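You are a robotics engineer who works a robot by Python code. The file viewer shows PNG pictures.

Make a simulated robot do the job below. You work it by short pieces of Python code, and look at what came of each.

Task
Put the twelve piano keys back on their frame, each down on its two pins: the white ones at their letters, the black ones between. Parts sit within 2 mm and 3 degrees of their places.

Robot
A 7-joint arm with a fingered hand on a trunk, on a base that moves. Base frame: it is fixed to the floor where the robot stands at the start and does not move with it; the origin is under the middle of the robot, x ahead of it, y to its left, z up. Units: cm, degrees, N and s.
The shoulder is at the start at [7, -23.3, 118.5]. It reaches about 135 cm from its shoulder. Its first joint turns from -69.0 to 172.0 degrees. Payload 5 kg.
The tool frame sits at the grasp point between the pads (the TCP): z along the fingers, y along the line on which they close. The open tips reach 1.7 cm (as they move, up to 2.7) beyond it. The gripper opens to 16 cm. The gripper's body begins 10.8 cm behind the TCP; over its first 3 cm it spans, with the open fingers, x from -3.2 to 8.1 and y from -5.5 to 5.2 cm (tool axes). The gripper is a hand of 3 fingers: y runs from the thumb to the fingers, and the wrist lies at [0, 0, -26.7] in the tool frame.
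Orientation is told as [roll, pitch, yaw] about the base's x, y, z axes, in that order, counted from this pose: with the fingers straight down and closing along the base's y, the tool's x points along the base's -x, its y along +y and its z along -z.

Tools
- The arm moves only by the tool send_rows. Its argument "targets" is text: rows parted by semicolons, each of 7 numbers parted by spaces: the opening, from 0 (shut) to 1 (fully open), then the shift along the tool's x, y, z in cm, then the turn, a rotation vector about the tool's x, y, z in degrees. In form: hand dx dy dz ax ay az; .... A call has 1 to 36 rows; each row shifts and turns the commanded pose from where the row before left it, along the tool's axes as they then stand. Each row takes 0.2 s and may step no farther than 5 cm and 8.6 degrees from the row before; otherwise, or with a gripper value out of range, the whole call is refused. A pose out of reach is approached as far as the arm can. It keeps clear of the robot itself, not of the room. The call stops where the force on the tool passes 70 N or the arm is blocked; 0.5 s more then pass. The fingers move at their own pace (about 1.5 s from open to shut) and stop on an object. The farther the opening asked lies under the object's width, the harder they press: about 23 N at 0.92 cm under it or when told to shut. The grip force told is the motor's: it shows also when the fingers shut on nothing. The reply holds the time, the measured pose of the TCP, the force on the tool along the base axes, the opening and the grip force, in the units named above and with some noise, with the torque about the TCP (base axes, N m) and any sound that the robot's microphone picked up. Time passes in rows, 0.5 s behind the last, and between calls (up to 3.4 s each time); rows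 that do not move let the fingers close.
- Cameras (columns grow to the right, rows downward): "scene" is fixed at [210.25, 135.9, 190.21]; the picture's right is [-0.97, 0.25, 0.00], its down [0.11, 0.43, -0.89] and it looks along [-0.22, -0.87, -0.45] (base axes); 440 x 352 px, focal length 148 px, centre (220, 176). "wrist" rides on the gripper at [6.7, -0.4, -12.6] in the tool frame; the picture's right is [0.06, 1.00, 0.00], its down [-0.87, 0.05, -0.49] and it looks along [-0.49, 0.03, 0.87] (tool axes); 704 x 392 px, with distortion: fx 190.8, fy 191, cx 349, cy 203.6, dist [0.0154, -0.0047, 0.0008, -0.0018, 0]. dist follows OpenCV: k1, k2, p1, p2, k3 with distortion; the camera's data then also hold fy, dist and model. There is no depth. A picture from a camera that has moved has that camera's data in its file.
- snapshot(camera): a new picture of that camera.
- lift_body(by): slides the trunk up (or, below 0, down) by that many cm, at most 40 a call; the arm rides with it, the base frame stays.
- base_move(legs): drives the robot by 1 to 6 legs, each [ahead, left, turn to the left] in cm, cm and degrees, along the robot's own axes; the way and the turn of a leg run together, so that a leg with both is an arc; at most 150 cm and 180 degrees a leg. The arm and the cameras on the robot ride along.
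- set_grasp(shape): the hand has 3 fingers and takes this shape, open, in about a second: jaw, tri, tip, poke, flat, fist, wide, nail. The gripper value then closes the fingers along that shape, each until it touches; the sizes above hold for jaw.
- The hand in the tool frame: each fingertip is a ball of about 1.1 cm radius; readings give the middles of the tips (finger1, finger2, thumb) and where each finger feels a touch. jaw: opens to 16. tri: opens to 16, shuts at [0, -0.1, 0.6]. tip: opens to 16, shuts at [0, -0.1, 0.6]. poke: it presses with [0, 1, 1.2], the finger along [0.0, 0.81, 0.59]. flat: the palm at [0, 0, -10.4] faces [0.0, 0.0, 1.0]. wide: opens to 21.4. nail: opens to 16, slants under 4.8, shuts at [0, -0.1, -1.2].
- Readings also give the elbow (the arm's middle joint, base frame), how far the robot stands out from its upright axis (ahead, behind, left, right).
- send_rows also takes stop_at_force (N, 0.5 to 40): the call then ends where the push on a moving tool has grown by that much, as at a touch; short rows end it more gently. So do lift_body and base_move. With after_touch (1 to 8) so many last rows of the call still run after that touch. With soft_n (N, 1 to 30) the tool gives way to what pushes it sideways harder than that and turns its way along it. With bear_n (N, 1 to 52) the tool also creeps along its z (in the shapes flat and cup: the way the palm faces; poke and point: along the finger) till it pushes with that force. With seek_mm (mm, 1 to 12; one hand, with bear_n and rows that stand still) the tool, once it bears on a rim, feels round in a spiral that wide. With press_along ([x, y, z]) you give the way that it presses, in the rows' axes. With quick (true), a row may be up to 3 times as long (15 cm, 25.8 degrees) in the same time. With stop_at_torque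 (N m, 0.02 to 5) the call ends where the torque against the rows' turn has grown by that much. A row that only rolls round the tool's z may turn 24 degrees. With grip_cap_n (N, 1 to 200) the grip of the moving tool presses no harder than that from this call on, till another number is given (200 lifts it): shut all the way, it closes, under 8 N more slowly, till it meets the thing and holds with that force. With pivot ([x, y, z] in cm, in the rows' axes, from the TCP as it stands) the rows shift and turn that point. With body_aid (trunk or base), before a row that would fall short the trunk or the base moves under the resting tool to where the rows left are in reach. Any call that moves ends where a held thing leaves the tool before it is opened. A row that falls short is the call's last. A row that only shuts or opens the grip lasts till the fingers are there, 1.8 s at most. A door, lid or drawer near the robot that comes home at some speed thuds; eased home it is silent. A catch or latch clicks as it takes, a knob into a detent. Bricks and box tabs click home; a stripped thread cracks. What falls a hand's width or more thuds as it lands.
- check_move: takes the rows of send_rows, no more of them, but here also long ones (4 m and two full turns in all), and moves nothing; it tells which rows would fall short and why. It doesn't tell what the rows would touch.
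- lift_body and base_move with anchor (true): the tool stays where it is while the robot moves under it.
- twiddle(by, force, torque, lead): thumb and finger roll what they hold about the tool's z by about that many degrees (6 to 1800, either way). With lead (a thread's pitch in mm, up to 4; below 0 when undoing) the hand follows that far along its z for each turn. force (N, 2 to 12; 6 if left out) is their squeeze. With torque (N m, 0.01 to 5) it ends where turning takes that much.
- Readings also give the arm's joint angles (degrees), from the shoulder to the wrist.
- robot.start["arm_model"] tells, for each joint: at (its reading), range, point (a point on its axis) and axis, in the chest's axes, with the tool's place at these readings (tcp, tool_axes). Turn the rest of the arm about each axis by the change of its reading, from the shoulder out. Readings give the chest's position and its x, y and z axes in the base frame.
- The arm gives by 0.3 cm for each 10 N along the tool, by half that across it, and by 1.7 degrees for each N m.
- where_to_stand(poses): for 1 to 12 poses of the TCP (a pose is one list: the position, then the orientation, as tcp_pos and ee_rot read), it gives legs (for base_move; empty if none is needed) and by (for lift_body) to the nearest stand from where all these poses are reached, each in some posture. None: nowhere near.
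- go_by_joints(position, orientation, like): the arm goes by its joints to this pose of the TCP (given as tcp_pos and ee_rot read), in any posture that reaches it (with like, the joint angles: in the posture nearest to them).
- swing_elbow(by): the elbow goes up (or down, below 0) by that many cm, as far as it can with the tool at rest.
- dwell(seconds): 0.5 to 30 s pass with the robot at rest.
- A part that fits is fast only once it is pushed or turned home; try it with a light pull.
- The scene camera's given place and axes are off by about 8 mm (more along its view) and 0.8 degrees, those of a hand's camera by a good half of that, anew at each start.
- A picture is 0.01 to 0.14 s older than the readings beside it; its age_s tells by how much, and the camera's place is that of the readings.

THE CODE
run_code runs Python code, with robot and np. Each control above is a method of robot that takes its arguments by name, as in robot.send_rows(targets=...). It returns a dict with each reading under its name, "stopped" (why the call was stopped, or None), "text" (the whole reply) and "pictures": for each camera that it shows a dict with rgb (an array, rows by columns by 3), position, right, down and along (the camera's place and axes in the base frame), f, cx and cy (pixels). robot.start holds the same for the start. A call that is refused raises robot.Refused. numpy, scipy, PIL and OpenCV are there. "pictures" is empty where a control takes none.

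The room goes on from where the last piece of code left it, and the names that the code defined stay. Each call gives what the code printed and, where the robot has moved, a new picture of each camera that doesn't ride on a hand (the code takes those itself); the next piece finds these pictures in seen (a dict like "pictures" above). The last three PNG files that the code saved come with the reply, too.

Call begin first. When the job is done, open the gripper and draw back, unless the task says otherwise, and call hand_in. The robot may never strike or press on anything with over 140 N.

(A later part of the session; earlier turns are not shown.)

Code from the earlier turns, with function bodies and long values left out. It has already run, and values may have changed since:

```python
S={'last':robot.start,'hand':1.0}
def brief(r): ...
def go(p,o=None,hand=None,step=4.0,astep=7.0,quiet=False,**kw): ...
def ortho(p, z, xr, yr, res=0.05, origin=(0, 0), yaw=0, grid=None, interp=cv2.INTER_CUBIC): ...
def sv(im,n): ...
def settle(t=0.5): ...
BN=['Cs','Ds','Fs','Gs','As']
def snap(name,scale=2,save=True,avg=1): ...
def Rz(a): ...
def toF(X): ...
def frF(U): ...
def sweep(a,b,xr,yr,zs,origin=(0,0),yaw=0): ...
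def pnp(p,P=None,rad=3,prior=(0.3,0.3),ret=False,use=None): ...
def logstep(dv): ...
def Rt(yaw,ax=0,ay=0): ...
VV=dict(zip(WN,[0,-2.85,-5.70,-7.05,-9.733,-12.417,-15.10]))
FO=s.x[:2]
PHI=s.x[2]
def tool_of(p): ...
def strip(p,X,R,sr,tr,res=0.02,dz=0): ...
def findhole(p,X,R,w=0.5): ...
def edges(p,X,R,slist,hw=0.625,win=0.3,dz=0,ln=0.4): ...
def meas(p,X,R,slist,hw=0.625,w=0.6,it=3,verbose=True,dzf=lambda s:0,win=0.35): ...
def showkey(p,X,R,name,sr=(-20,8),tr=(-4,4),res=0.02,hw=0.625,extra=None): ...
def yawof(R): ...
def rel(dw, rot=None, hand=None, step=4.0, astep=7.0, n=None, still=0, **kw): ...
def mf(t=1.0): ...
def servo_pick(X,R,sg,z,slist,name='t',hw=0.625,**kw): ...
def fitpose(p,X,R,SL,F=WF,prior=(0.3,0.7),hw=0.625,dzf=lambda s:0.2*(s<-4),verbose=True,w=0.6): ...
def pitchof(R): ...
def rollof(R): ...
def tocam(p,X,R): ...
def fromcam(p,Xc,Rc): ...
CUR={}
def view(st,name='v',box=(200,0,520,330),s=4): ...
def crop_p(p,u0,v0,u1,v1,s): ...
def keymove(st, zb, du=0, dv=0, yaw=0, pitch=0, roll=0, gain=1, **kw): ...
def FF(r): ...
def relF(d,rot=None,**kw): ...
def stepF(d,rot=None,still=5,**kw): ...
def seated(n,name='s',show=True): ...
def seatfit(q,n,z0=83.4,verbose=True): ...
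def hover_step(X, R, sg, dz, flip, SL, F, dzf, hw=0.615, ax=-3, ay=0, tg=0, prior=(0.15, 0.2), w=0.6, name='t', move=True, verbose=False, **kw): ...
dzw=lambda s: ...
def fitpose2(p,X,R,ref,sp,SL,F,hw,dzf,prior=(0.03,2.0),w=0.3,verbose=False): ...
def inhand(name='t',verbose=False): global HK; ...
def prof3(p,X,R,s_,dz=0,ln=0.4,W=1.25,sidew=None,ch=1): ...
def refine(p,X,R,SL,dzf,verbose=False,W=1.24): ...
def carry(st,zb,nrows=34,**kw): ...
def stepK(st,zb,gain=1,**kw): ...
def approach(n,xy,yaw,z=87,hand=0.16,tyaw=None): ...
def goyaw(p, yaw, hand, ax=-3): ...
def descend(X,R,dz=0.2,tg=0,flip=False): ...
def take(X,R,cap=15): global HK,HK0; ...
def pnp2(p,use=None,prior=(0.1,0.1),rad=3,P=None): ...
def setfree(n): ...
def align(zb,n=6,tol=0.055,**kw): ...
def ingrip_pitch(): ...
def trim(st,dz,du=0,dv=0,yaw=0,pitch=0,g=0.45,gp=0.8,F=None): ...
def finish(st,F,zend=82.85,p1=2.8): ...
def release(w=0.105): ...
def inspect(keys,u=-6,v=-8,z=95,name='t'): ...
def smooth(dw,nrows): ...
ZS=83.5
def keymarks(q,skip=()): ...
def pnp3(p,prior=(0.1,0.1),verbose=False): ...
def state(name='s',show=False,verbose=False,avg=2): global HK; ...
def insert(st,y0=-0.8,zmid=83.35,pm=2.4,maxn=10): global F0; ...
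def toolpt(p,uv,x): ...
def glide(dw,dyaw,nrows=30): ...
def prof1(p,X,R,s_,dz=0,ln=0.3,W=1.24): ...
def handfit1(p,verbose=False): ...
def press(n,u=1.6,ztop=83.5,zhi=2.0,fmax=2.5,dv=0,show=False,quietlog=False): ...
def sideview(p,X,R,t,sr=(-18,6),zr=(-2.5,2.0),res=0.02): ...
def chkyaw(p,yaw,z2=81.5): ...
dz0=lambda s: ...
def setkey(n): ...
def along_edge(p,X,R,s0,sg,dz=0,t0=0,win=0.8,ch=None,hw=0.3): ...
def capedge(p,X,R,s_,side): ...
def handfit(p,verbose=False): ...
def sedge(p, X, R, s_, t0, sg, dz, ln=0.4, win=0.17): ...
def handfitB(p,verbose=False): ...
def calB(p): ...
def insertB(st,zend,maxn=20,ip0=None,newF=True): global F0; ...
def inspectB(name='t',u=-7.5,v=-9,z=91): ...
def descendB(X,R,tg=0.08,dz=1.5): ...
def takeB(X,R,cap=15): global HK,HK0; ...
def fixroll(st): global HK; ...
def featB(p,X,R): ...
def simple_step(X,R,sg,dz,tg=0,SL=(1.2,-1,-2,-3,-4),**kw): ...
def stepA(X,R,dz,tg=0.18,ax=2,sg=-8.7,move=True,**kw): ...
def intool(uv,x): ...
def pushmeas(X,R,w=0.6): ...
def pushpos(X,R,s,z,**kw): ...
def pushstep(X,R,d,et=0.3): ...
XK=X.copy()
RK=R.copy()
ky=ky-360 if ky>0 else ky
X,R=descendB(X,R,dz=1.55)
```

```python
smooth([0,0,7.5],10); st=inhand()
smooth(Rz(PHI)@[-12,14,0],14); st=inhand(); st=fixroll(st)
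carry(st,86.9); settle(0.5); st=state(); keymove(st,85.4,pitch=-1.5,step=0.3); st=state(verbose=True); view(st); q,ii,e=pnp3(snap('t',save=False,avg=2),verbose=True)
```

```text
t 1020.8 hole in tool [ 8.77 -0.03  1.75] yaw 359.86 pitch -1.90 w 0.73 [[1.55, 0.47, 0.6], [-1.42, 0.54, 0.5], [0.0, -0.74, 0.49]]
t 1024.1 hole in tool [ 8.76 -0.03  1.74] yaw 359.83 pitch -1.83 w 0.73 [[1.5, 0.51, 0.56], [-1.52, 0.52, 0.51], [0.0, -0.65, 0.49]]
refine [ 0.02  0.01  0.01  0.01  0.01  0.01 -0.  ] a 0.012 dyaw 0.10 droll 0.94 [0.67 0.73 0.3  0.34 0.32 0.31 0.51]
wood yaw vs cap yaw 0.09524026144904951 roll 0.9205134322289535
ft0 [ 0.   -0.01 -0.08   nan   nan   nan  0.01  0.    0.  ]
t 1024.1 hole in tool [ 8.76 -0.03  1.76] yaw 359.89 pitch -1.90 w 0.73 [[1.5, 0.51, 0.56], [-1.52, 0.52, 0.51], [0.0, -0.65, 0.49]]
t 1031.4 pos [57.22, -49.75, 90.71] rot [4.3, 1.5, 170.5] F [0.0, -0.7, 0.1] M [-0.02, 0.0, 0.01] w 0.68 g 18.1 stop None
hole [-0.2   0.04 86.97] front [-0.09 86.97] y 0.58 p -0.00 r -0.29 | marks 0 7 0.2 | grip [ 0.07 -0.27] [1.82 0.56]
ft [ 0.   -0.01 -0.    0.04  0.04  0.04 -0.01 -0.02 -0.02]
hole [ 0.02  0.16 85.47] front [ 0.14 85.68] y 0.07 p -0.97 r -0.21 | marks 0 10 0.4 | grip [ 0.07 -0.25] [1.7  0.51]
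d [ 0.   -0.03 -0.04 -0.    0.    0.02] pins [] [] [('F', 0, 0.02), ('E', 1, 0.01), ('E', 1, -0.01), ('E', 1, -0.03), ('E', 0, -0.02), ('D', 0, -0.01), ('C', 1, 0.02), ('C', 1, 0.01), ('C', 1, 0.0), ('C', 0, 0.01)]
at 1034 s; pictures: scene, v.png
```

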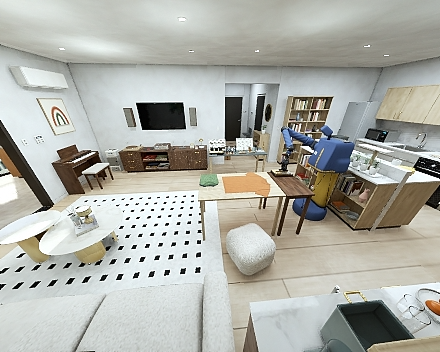

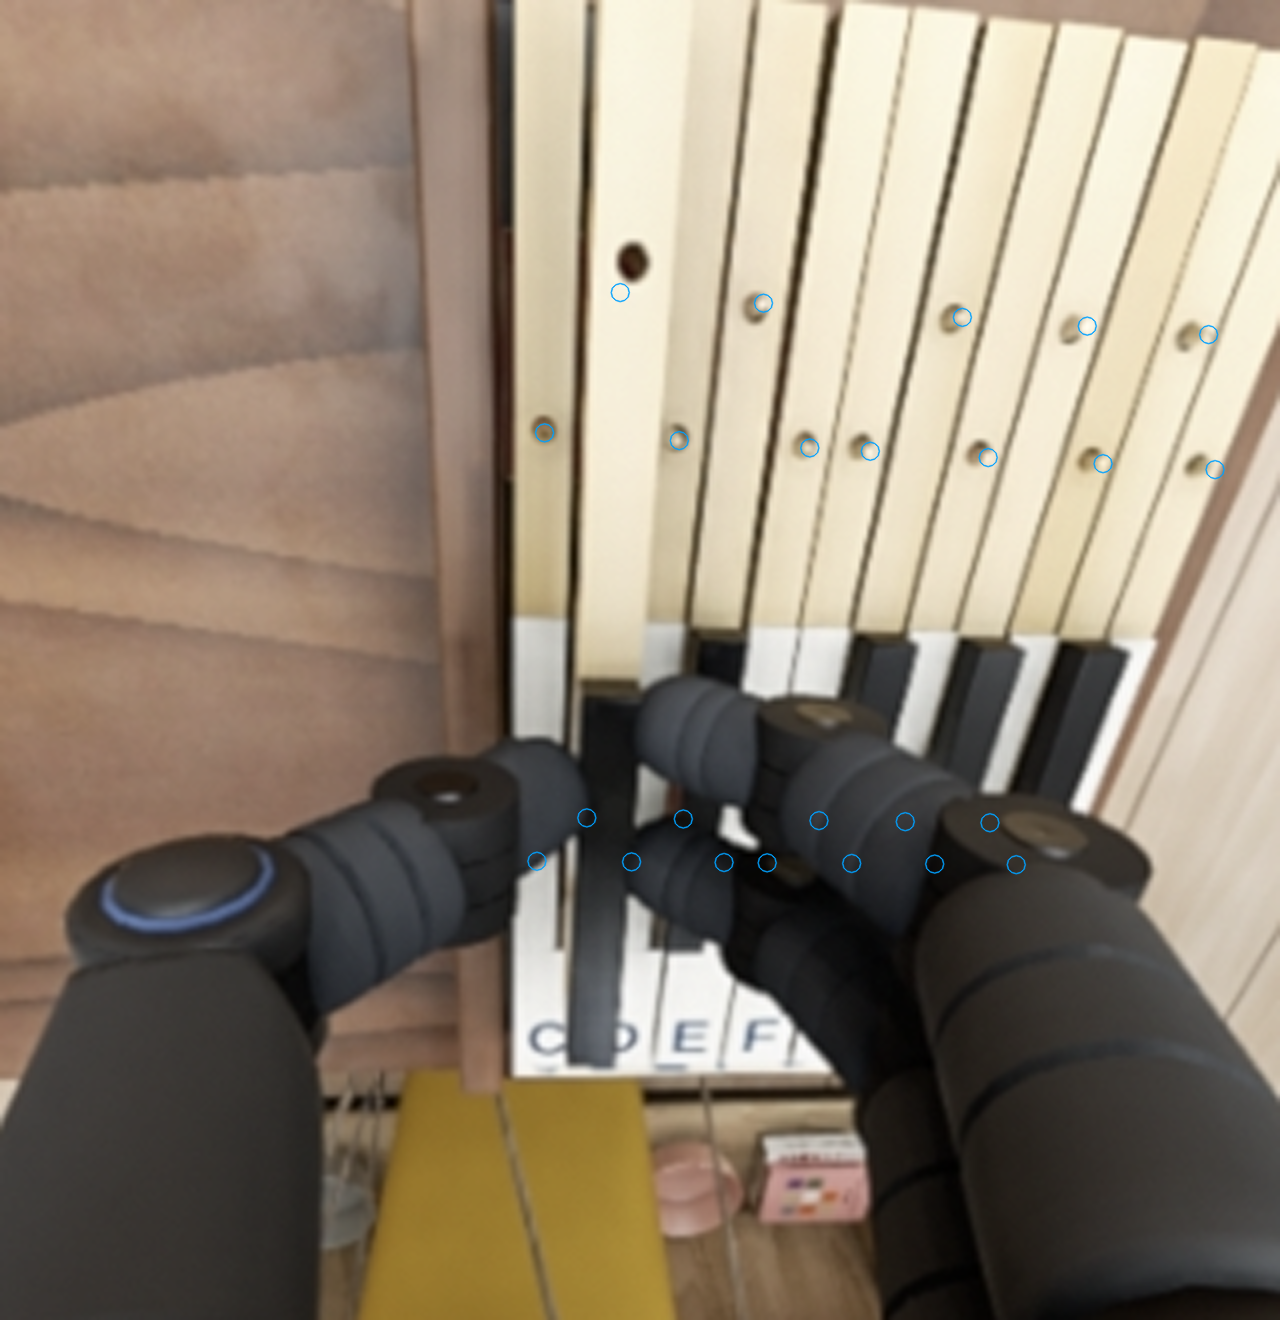

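```python
st=align(84.5,pitch=-1.5); st,F,ok=insertB(st,82.8); print(ok,F); view(st)
```

```text
hole [ 0.01  0.16 85.47] front [ 0.14 85.68] y 0.07 p -0.97 r -0.21 | marks 0 10 0.4 | grip [ 0.07 -0.26] [1.7  0.51]
hole [-0.03 -0.01 84.64] front [-0.03 84.93] y 0.07 p -1.32 r -0.04 | marks 0 10 0.4 | grip [ 0.08 -0.21] [1.41 0.53]
F [-0.49  0.1   0.11]   hole [ 0.01  0.03 84.36] front [ 0.07 84.75] y -0.19 p -1.82 r 0.44 | marks 0 8 0.4 | grip [ 0.08 -0.22] [1.42 0.54]
F [-0.22  0.11  0.06]   hole [ 0.05 -0.03 84.21] front [ 0.04 84.62] y -0.33 p -1.87 r 0.41 | marks 0 9 0.4 | grip [ 0.08 -0.22] [1.45 0.54]
F [-0.34 -0.05 -0.15]   hole [-0.05 -0.1  83.85] front [-0.04 84.18] y -0.27 p -1.50 r -0.06 | marks 0 9 0.4 | grip [ 0.08 -0.22] [1.43 0.53]
F [-0.2  -0.09 -0.28]   hole [ 0.05  0.14 83.68] front [-0.03 83.99] y 0.79 p -1.45 r -0.01 | marks 0 10 0.5 | grip [ 0.13 -0.2 ] [1.34 0.97]
F [ 0.01  0.04 -0.41]   hole [-0.04  0.1  83.54] front [ 0.07 83.84] y 0.13 p -1.38 r 0.05 | marks 0 9 0.5 | grip [ 0.13 -0.2 ] [1.29 0.97]
F [-0.26 -0.1  -0.01]   hole [-0.03  0.02 83.32] front [-0.01 83.64] y 0.16 p -1.48 r -0.01 | marks 0 11 0.3 | grip [ 0.12 -0.2 ] [1.34 0.89]
F [-0.03 -0.44  0.28]   hole [-0.01  0.05 83.14] front [ 0.02 83.49] y 0.14 p -1.61 r 0.05 | marks 0 9 0.6 | grip [ 0.11 -0.21] [1.42 0.88]
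F [ 0.06 -0.07 -0.22]   hole [-0.07 -0.01 82.8 ] front [-0.04 83.02] y 0.16 p -0.99 r 0.03 | marks 0 9 0.3 | grip [ 0.11 -0.2 ] [1.34 0.9 ]
True [ 0.06 -0.07 -0.22]
at 1049 s; pictures: scene, v.png
```

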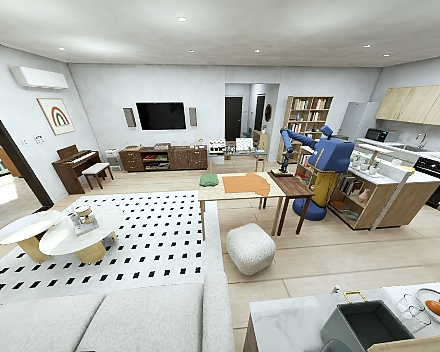

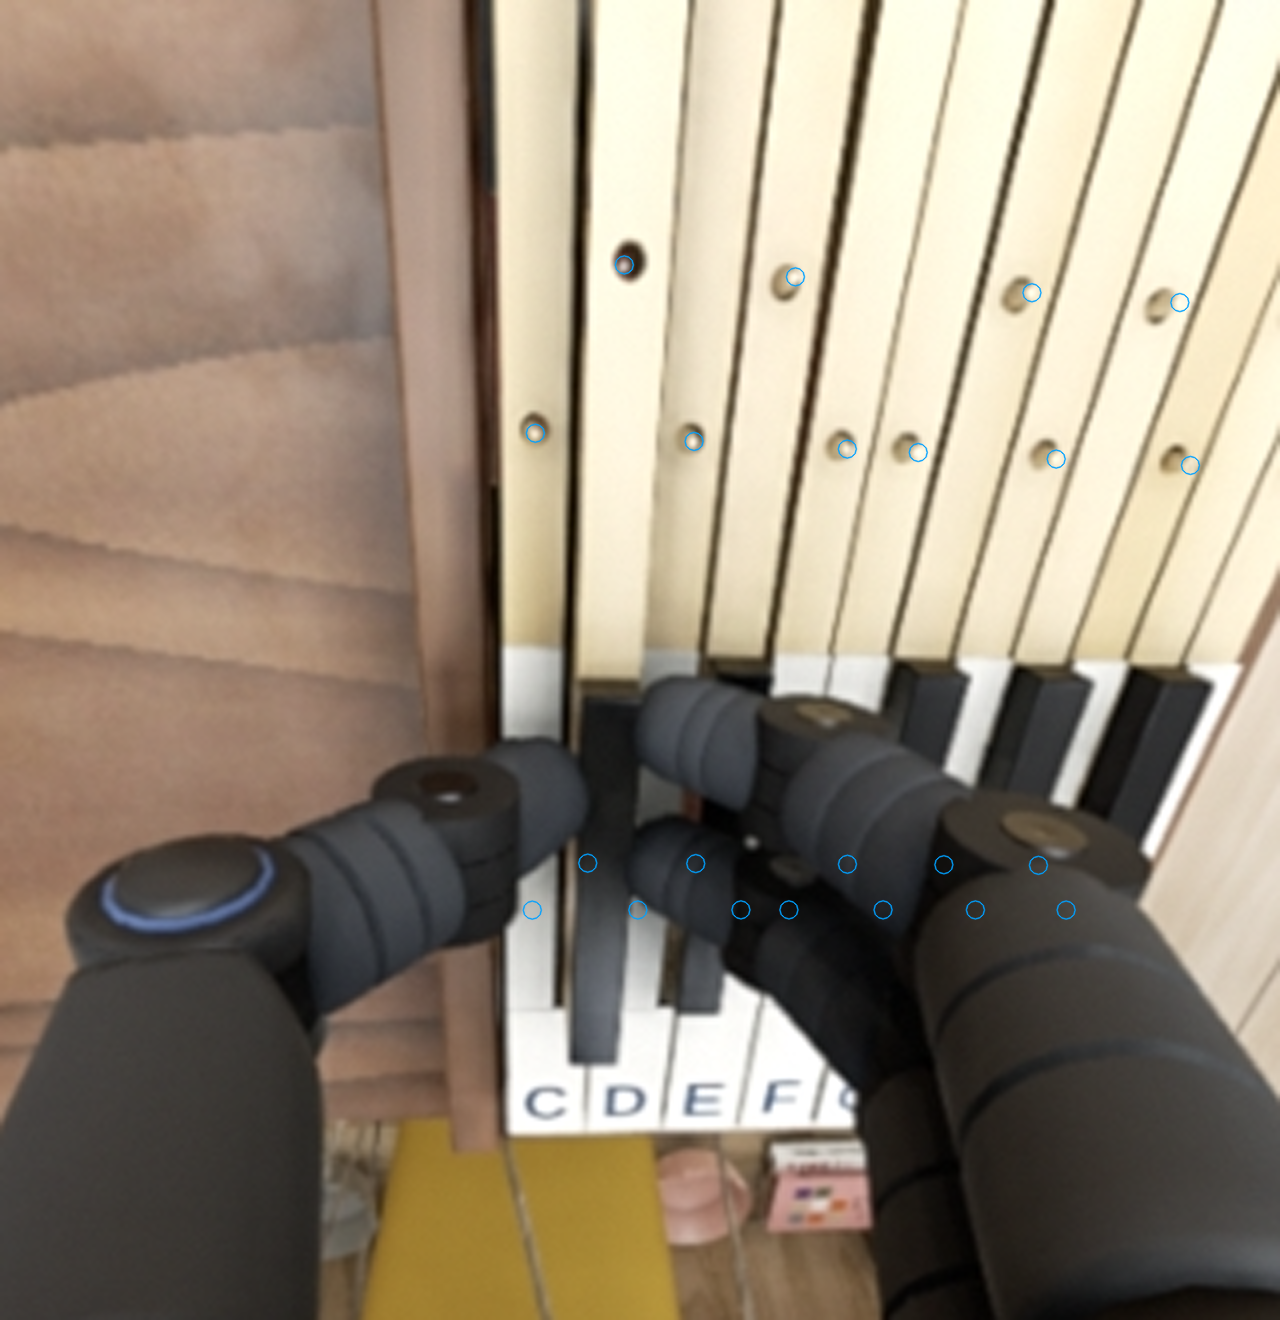

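```python
for i in range(3):
    st,F=trim(st,-0.13,yaw=0,pitch=0.5,F=F,g=0.15,gp=0.4)
    if F[2]>0.8 or st['b'][2]<82.45: break
```

```text
F [-0.3  -0.15 -0.35]   hole [ 0.01  0.03 82.72] front [ 0.   82.82] y 0.12 p -0.44 r 0.04 | marks 0 9 0.6 | grip [ 0.11 -0.22] [1.44 0.9 ]
F [0.03 0.01 0.12]   hole [-0.   -0.03 82.68] front [ 0.07 82.67] y -0.48 p 0.05 r 0.04 | marks 0 9 0.5 | grip [ 0.02 -0.22] [1.48 0.39]
F [-0.4   0.41 -0.06]   hole [ 0.02 -0.08 82.51] front [-0.08 82.5 ] y 0.02 p 0.01 r 0.05 | marks 0 9 0.3 | grip [ 0.06 -0.22] [1.45 0.78]
at 1053 s; pictures: scene
```

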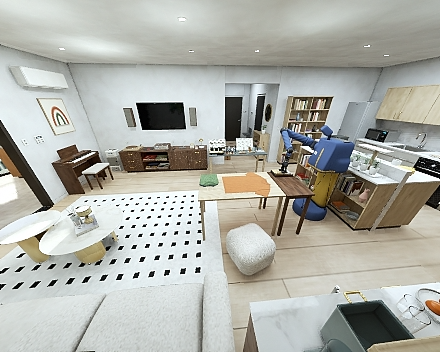

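```python
for i in range(2):
    st,F=trim(st,-0.12,yaw=0,pitch=0.5,F=F,g=0.25,gp=0.4)
    if F[2]>0.8 or st['b'][2]<82.3: break
if F[2]>1.5: rel([0,0,0.08],still=3)
release(0.1); q=inspectB(u=-5,v=-6,z=91); CUR['HKroll']=None
```

```text
F [-0.48  0.7   0.86]   hole [-0.02 -0.08 82.44] front [-0.07 82.36] y -0.05 p 0.36 r 0.09 | marks 0 8 0.4 | grip [ 0.05 -0.22] [1.43 0.69]
t 1056.4 pos [57.48, -49.72, 86.03] rot [3.9, 1.6, 169.8] F [1.0, 3.9, 3.8] M [0.0, -0.01, 0.01] w 1.38 g 0.1 stop None
['touch: [[1.4, 2.24, 1.42], [-1.47, 2.35, 1.27], -]']
As back end 4.529261410957985 cap front -15.676884749043383
Fs back end 4.540689465384392 cap front -15.645080905805383
Ds back end 4.490808572335568 cap front -15.713074312759383
Gs back end 4.49898912262479 cap front -15.692656901619591
Cs back end 4.476702216609817 cap front -15.732365553645634
at 1060 s; pictures: scene, o1.png
```

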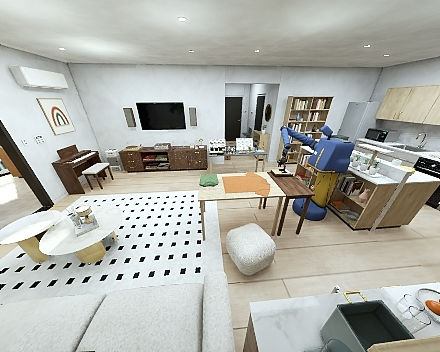

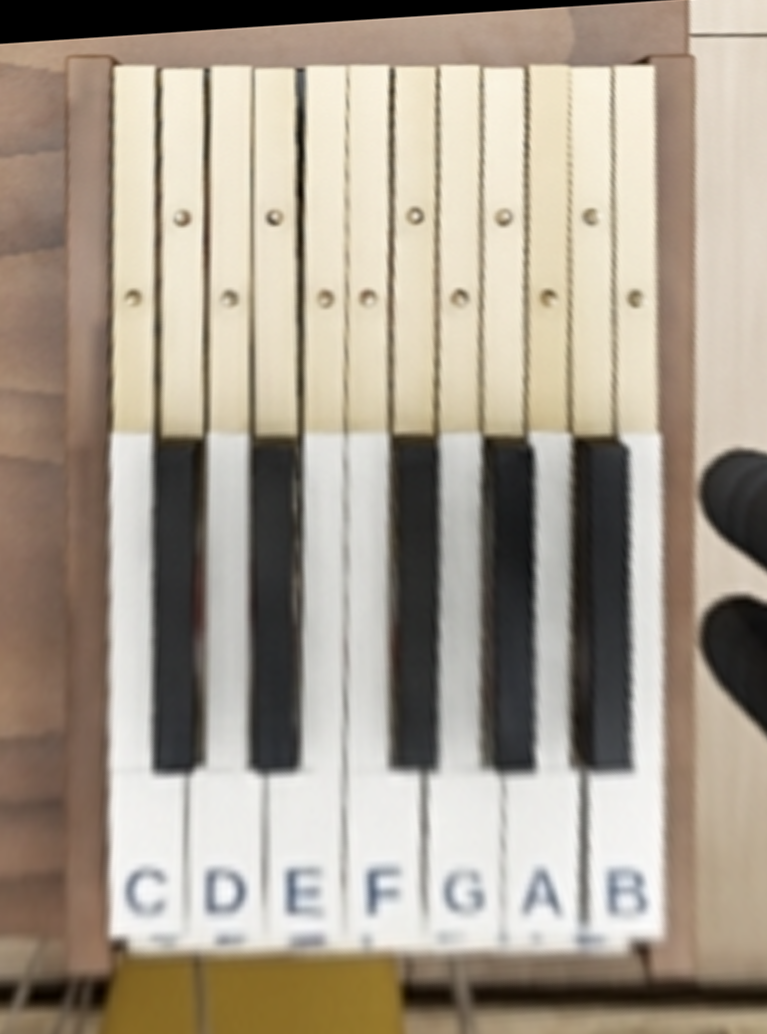

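```python
S['R']=None
go(frF([16,-7.5,91]),Rt(PHI+180),hand=1.0,quiet=True); go(frF([16,-7.5,85]),None,quiet=True); settle(0.7)
p=snap('b',avg=4)
sv(ortho(p,83.5,(-6,10),(-18,3),0.02,FO,PHI),'o1')
R=Rz(PHI)
for n in ['C','Cs','D','Ds','E','F','Fs','G','Gs','A','As','B']:
    u0=2.5 if n in BN else 0; X=frF([u0,VV[n],ZS]); s0,t0,dia,c=findhole(p,X,R,0.4); print(n,'%.2f %.2f'%(s0,t0),end=' | ')
```

```text
C -0.07 0.09 | Cs -0.12 0.03 | D -0.11 0.02 | Ds -0.07 0.07 | E -0.10 0.01 | F -0.09 0.07 | Fs -0.08 -0.05 | G -0.06 -0.03 | Gs -0.16 -0.02 | A -0.07 -0.03 | As -0.14 -0.00 | B -0.10 -0.00 |
at 1063 s; pictures: scene, b.png, o1.png
```

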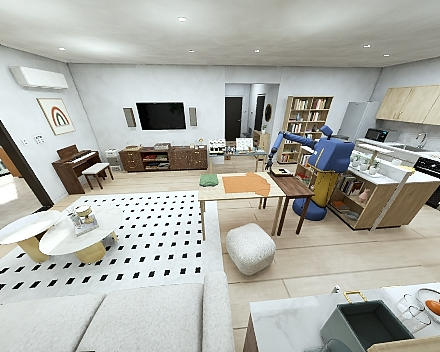

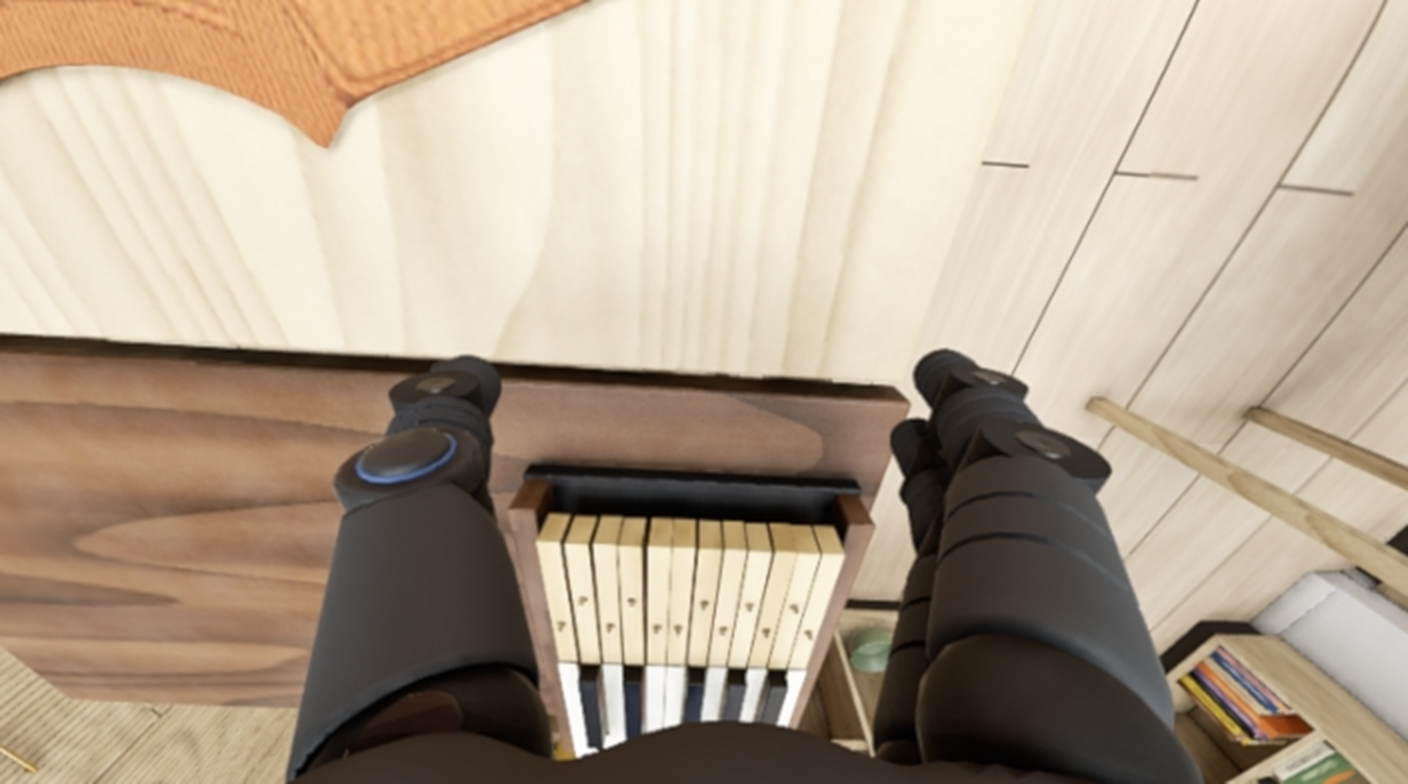

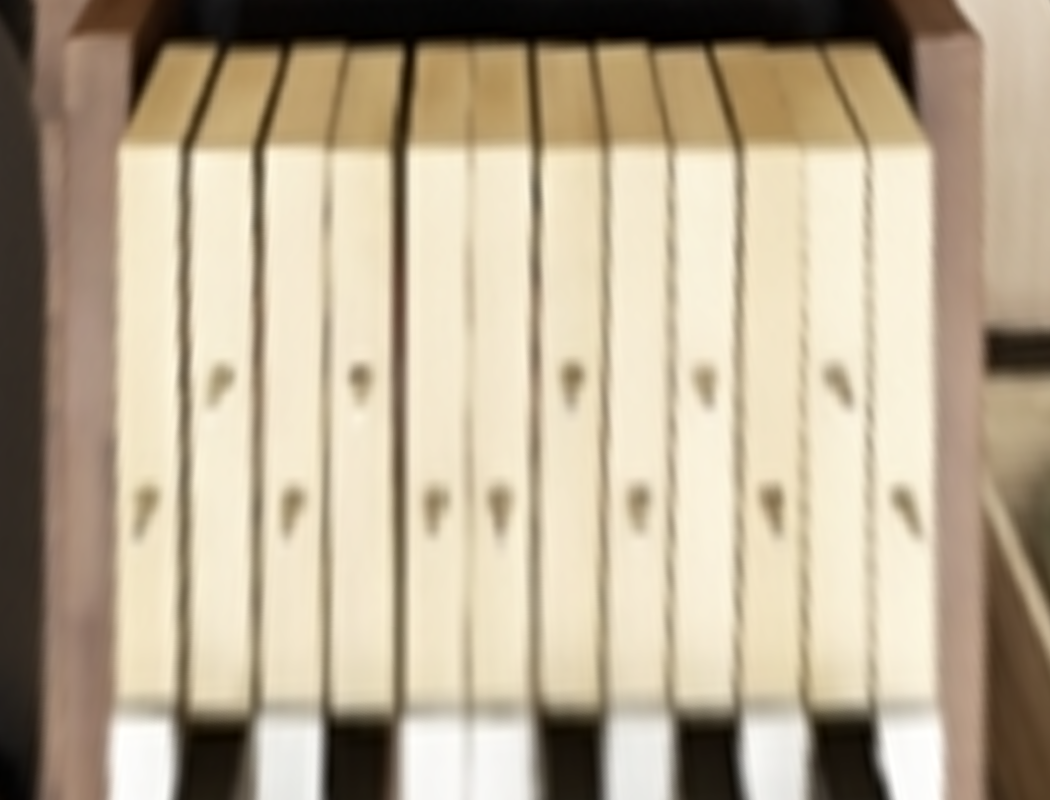

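```python
S['R']=None
go(frF([16,-7.5,93]),None,quiet=True)
goyaw(frF([-16,-7.5,93]),PHI,1.0,ax=0); r=go(frF([-20,-7.5,88]),None); settle(0.7)
p=snap('f',avg=4)
sv(ortho(p,83.7,(-25,0),(-18,3),0.025,FO,PHI),'o1')
```

```text
t 1071.4 pos [42.74, -53.65, 88.05] rot [0.1, -0.1, -9.7] F [-0.3, -0.8, -0.3] M [0.01, 0.01, -0.02] w 16.02 g 0.0 stop None
at 1072 s; pictures: scene, f.png, o1.png
```

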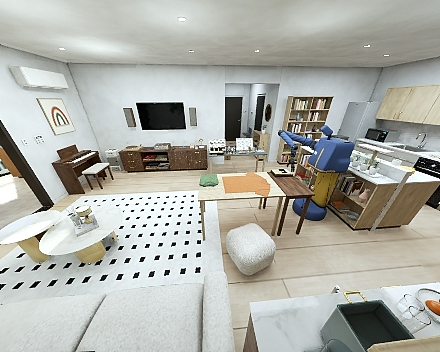

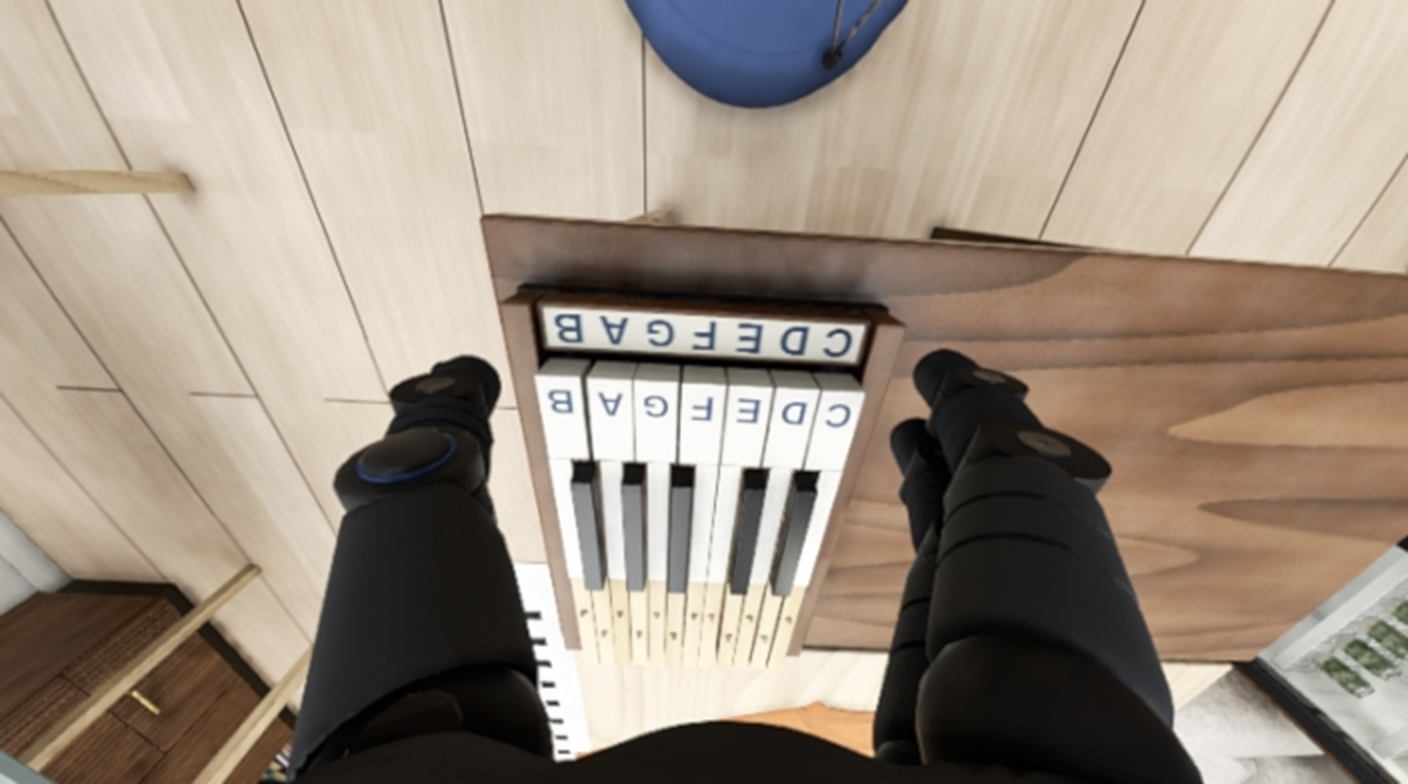

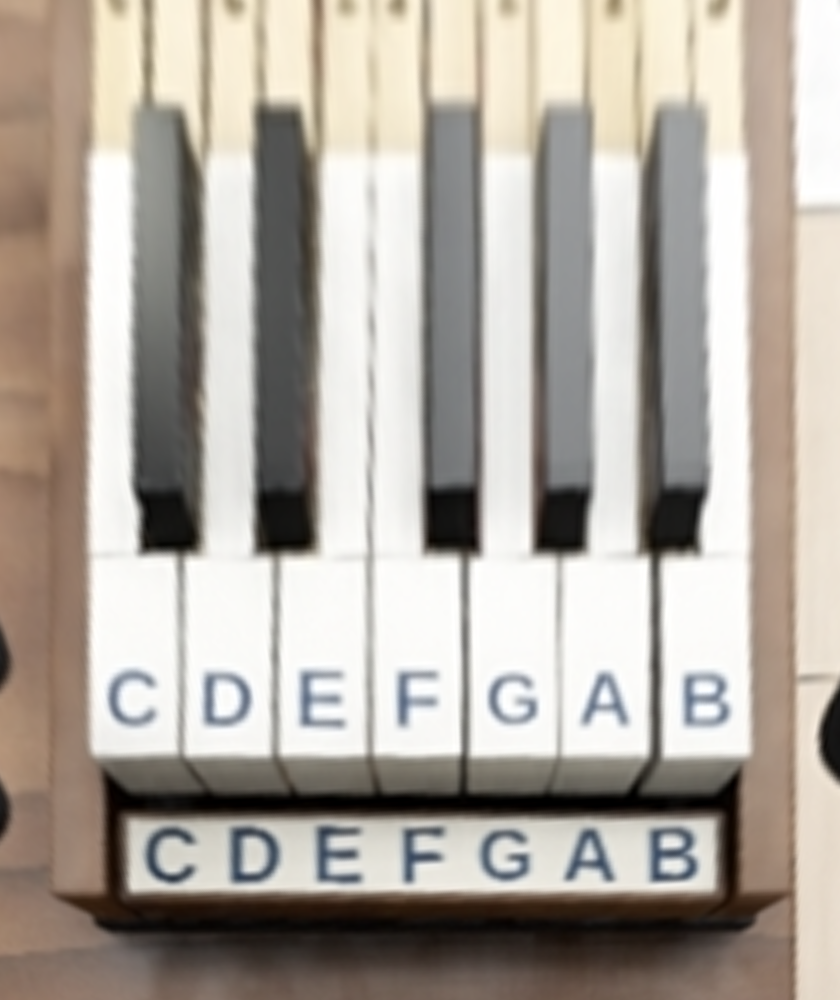

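```python
S['R']=None
r=go(frF([-20,-7.5,100]),None,hand=1.0); r=go(frF([-16,0,108]),None,hand=1.0); r=settle(2); brief(r)
p=snap('end',avg=2)
```

```text
t 1073.6 pos [42.76, -53.14, 100.02] rot [0.1, -0.1, -9.7] F [-0.9, 0.1, -0.2] M [0.01, -0.01, 0.0] w 16.02 g 0.0 stop None
t 1074.8 pos [47.96, -47.18, 107.91] rot [0.1, 0.0, -9.7] F [0.6, 0.5, 0.5] M [0.0, 0.01, 0.01] w 16.02 g 0.0 stop None
t 1076.8 pos [47.93, -47.14, 107.91] rot [0.1, 0.0, -9.7] F [0.4, 0.0, -0.2] M [0.01, -0.02, -0.02] w 16.02 g 0.0 stop None
at 1077 s; pictures: scene, end.png
```

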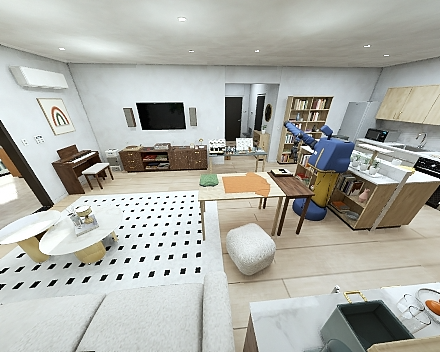

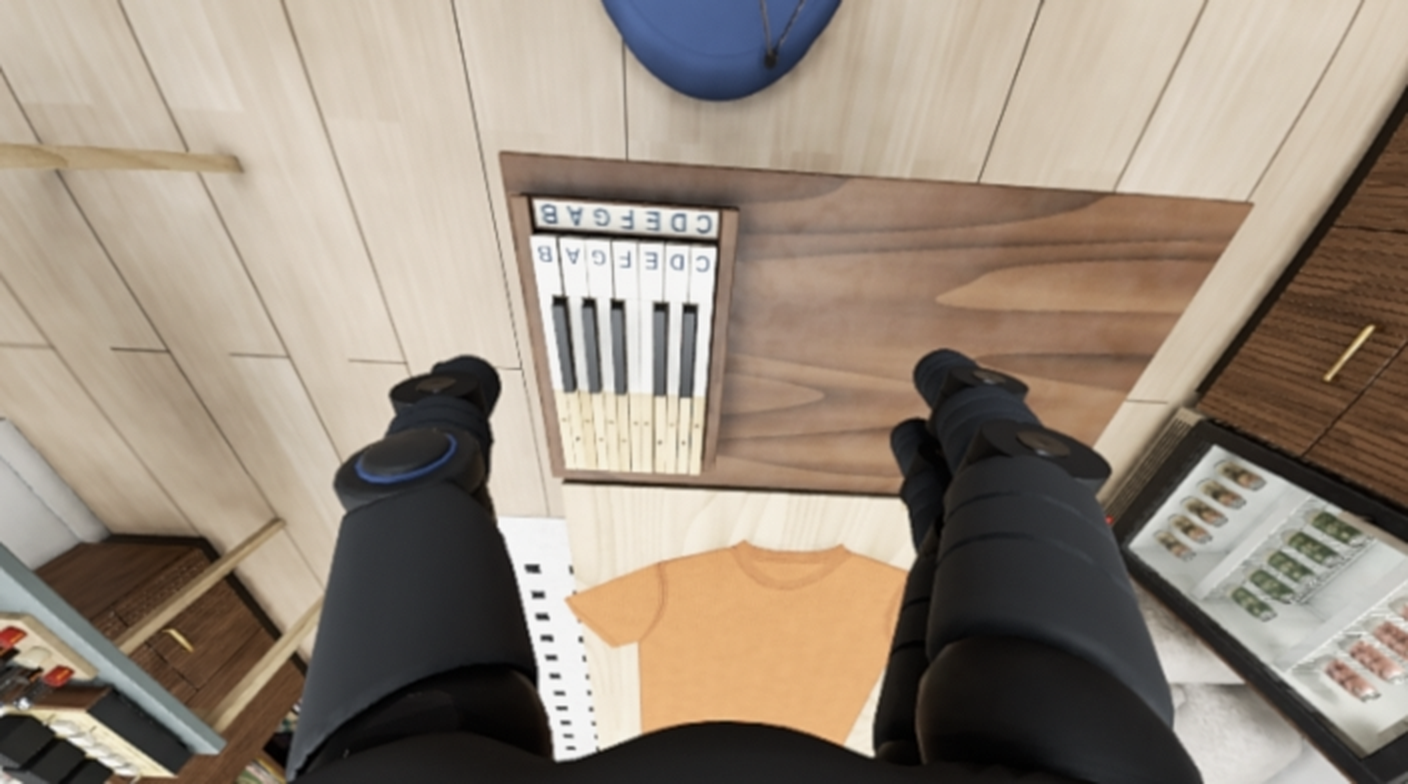

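Request:
hand_in()

```text
Handed in.
```

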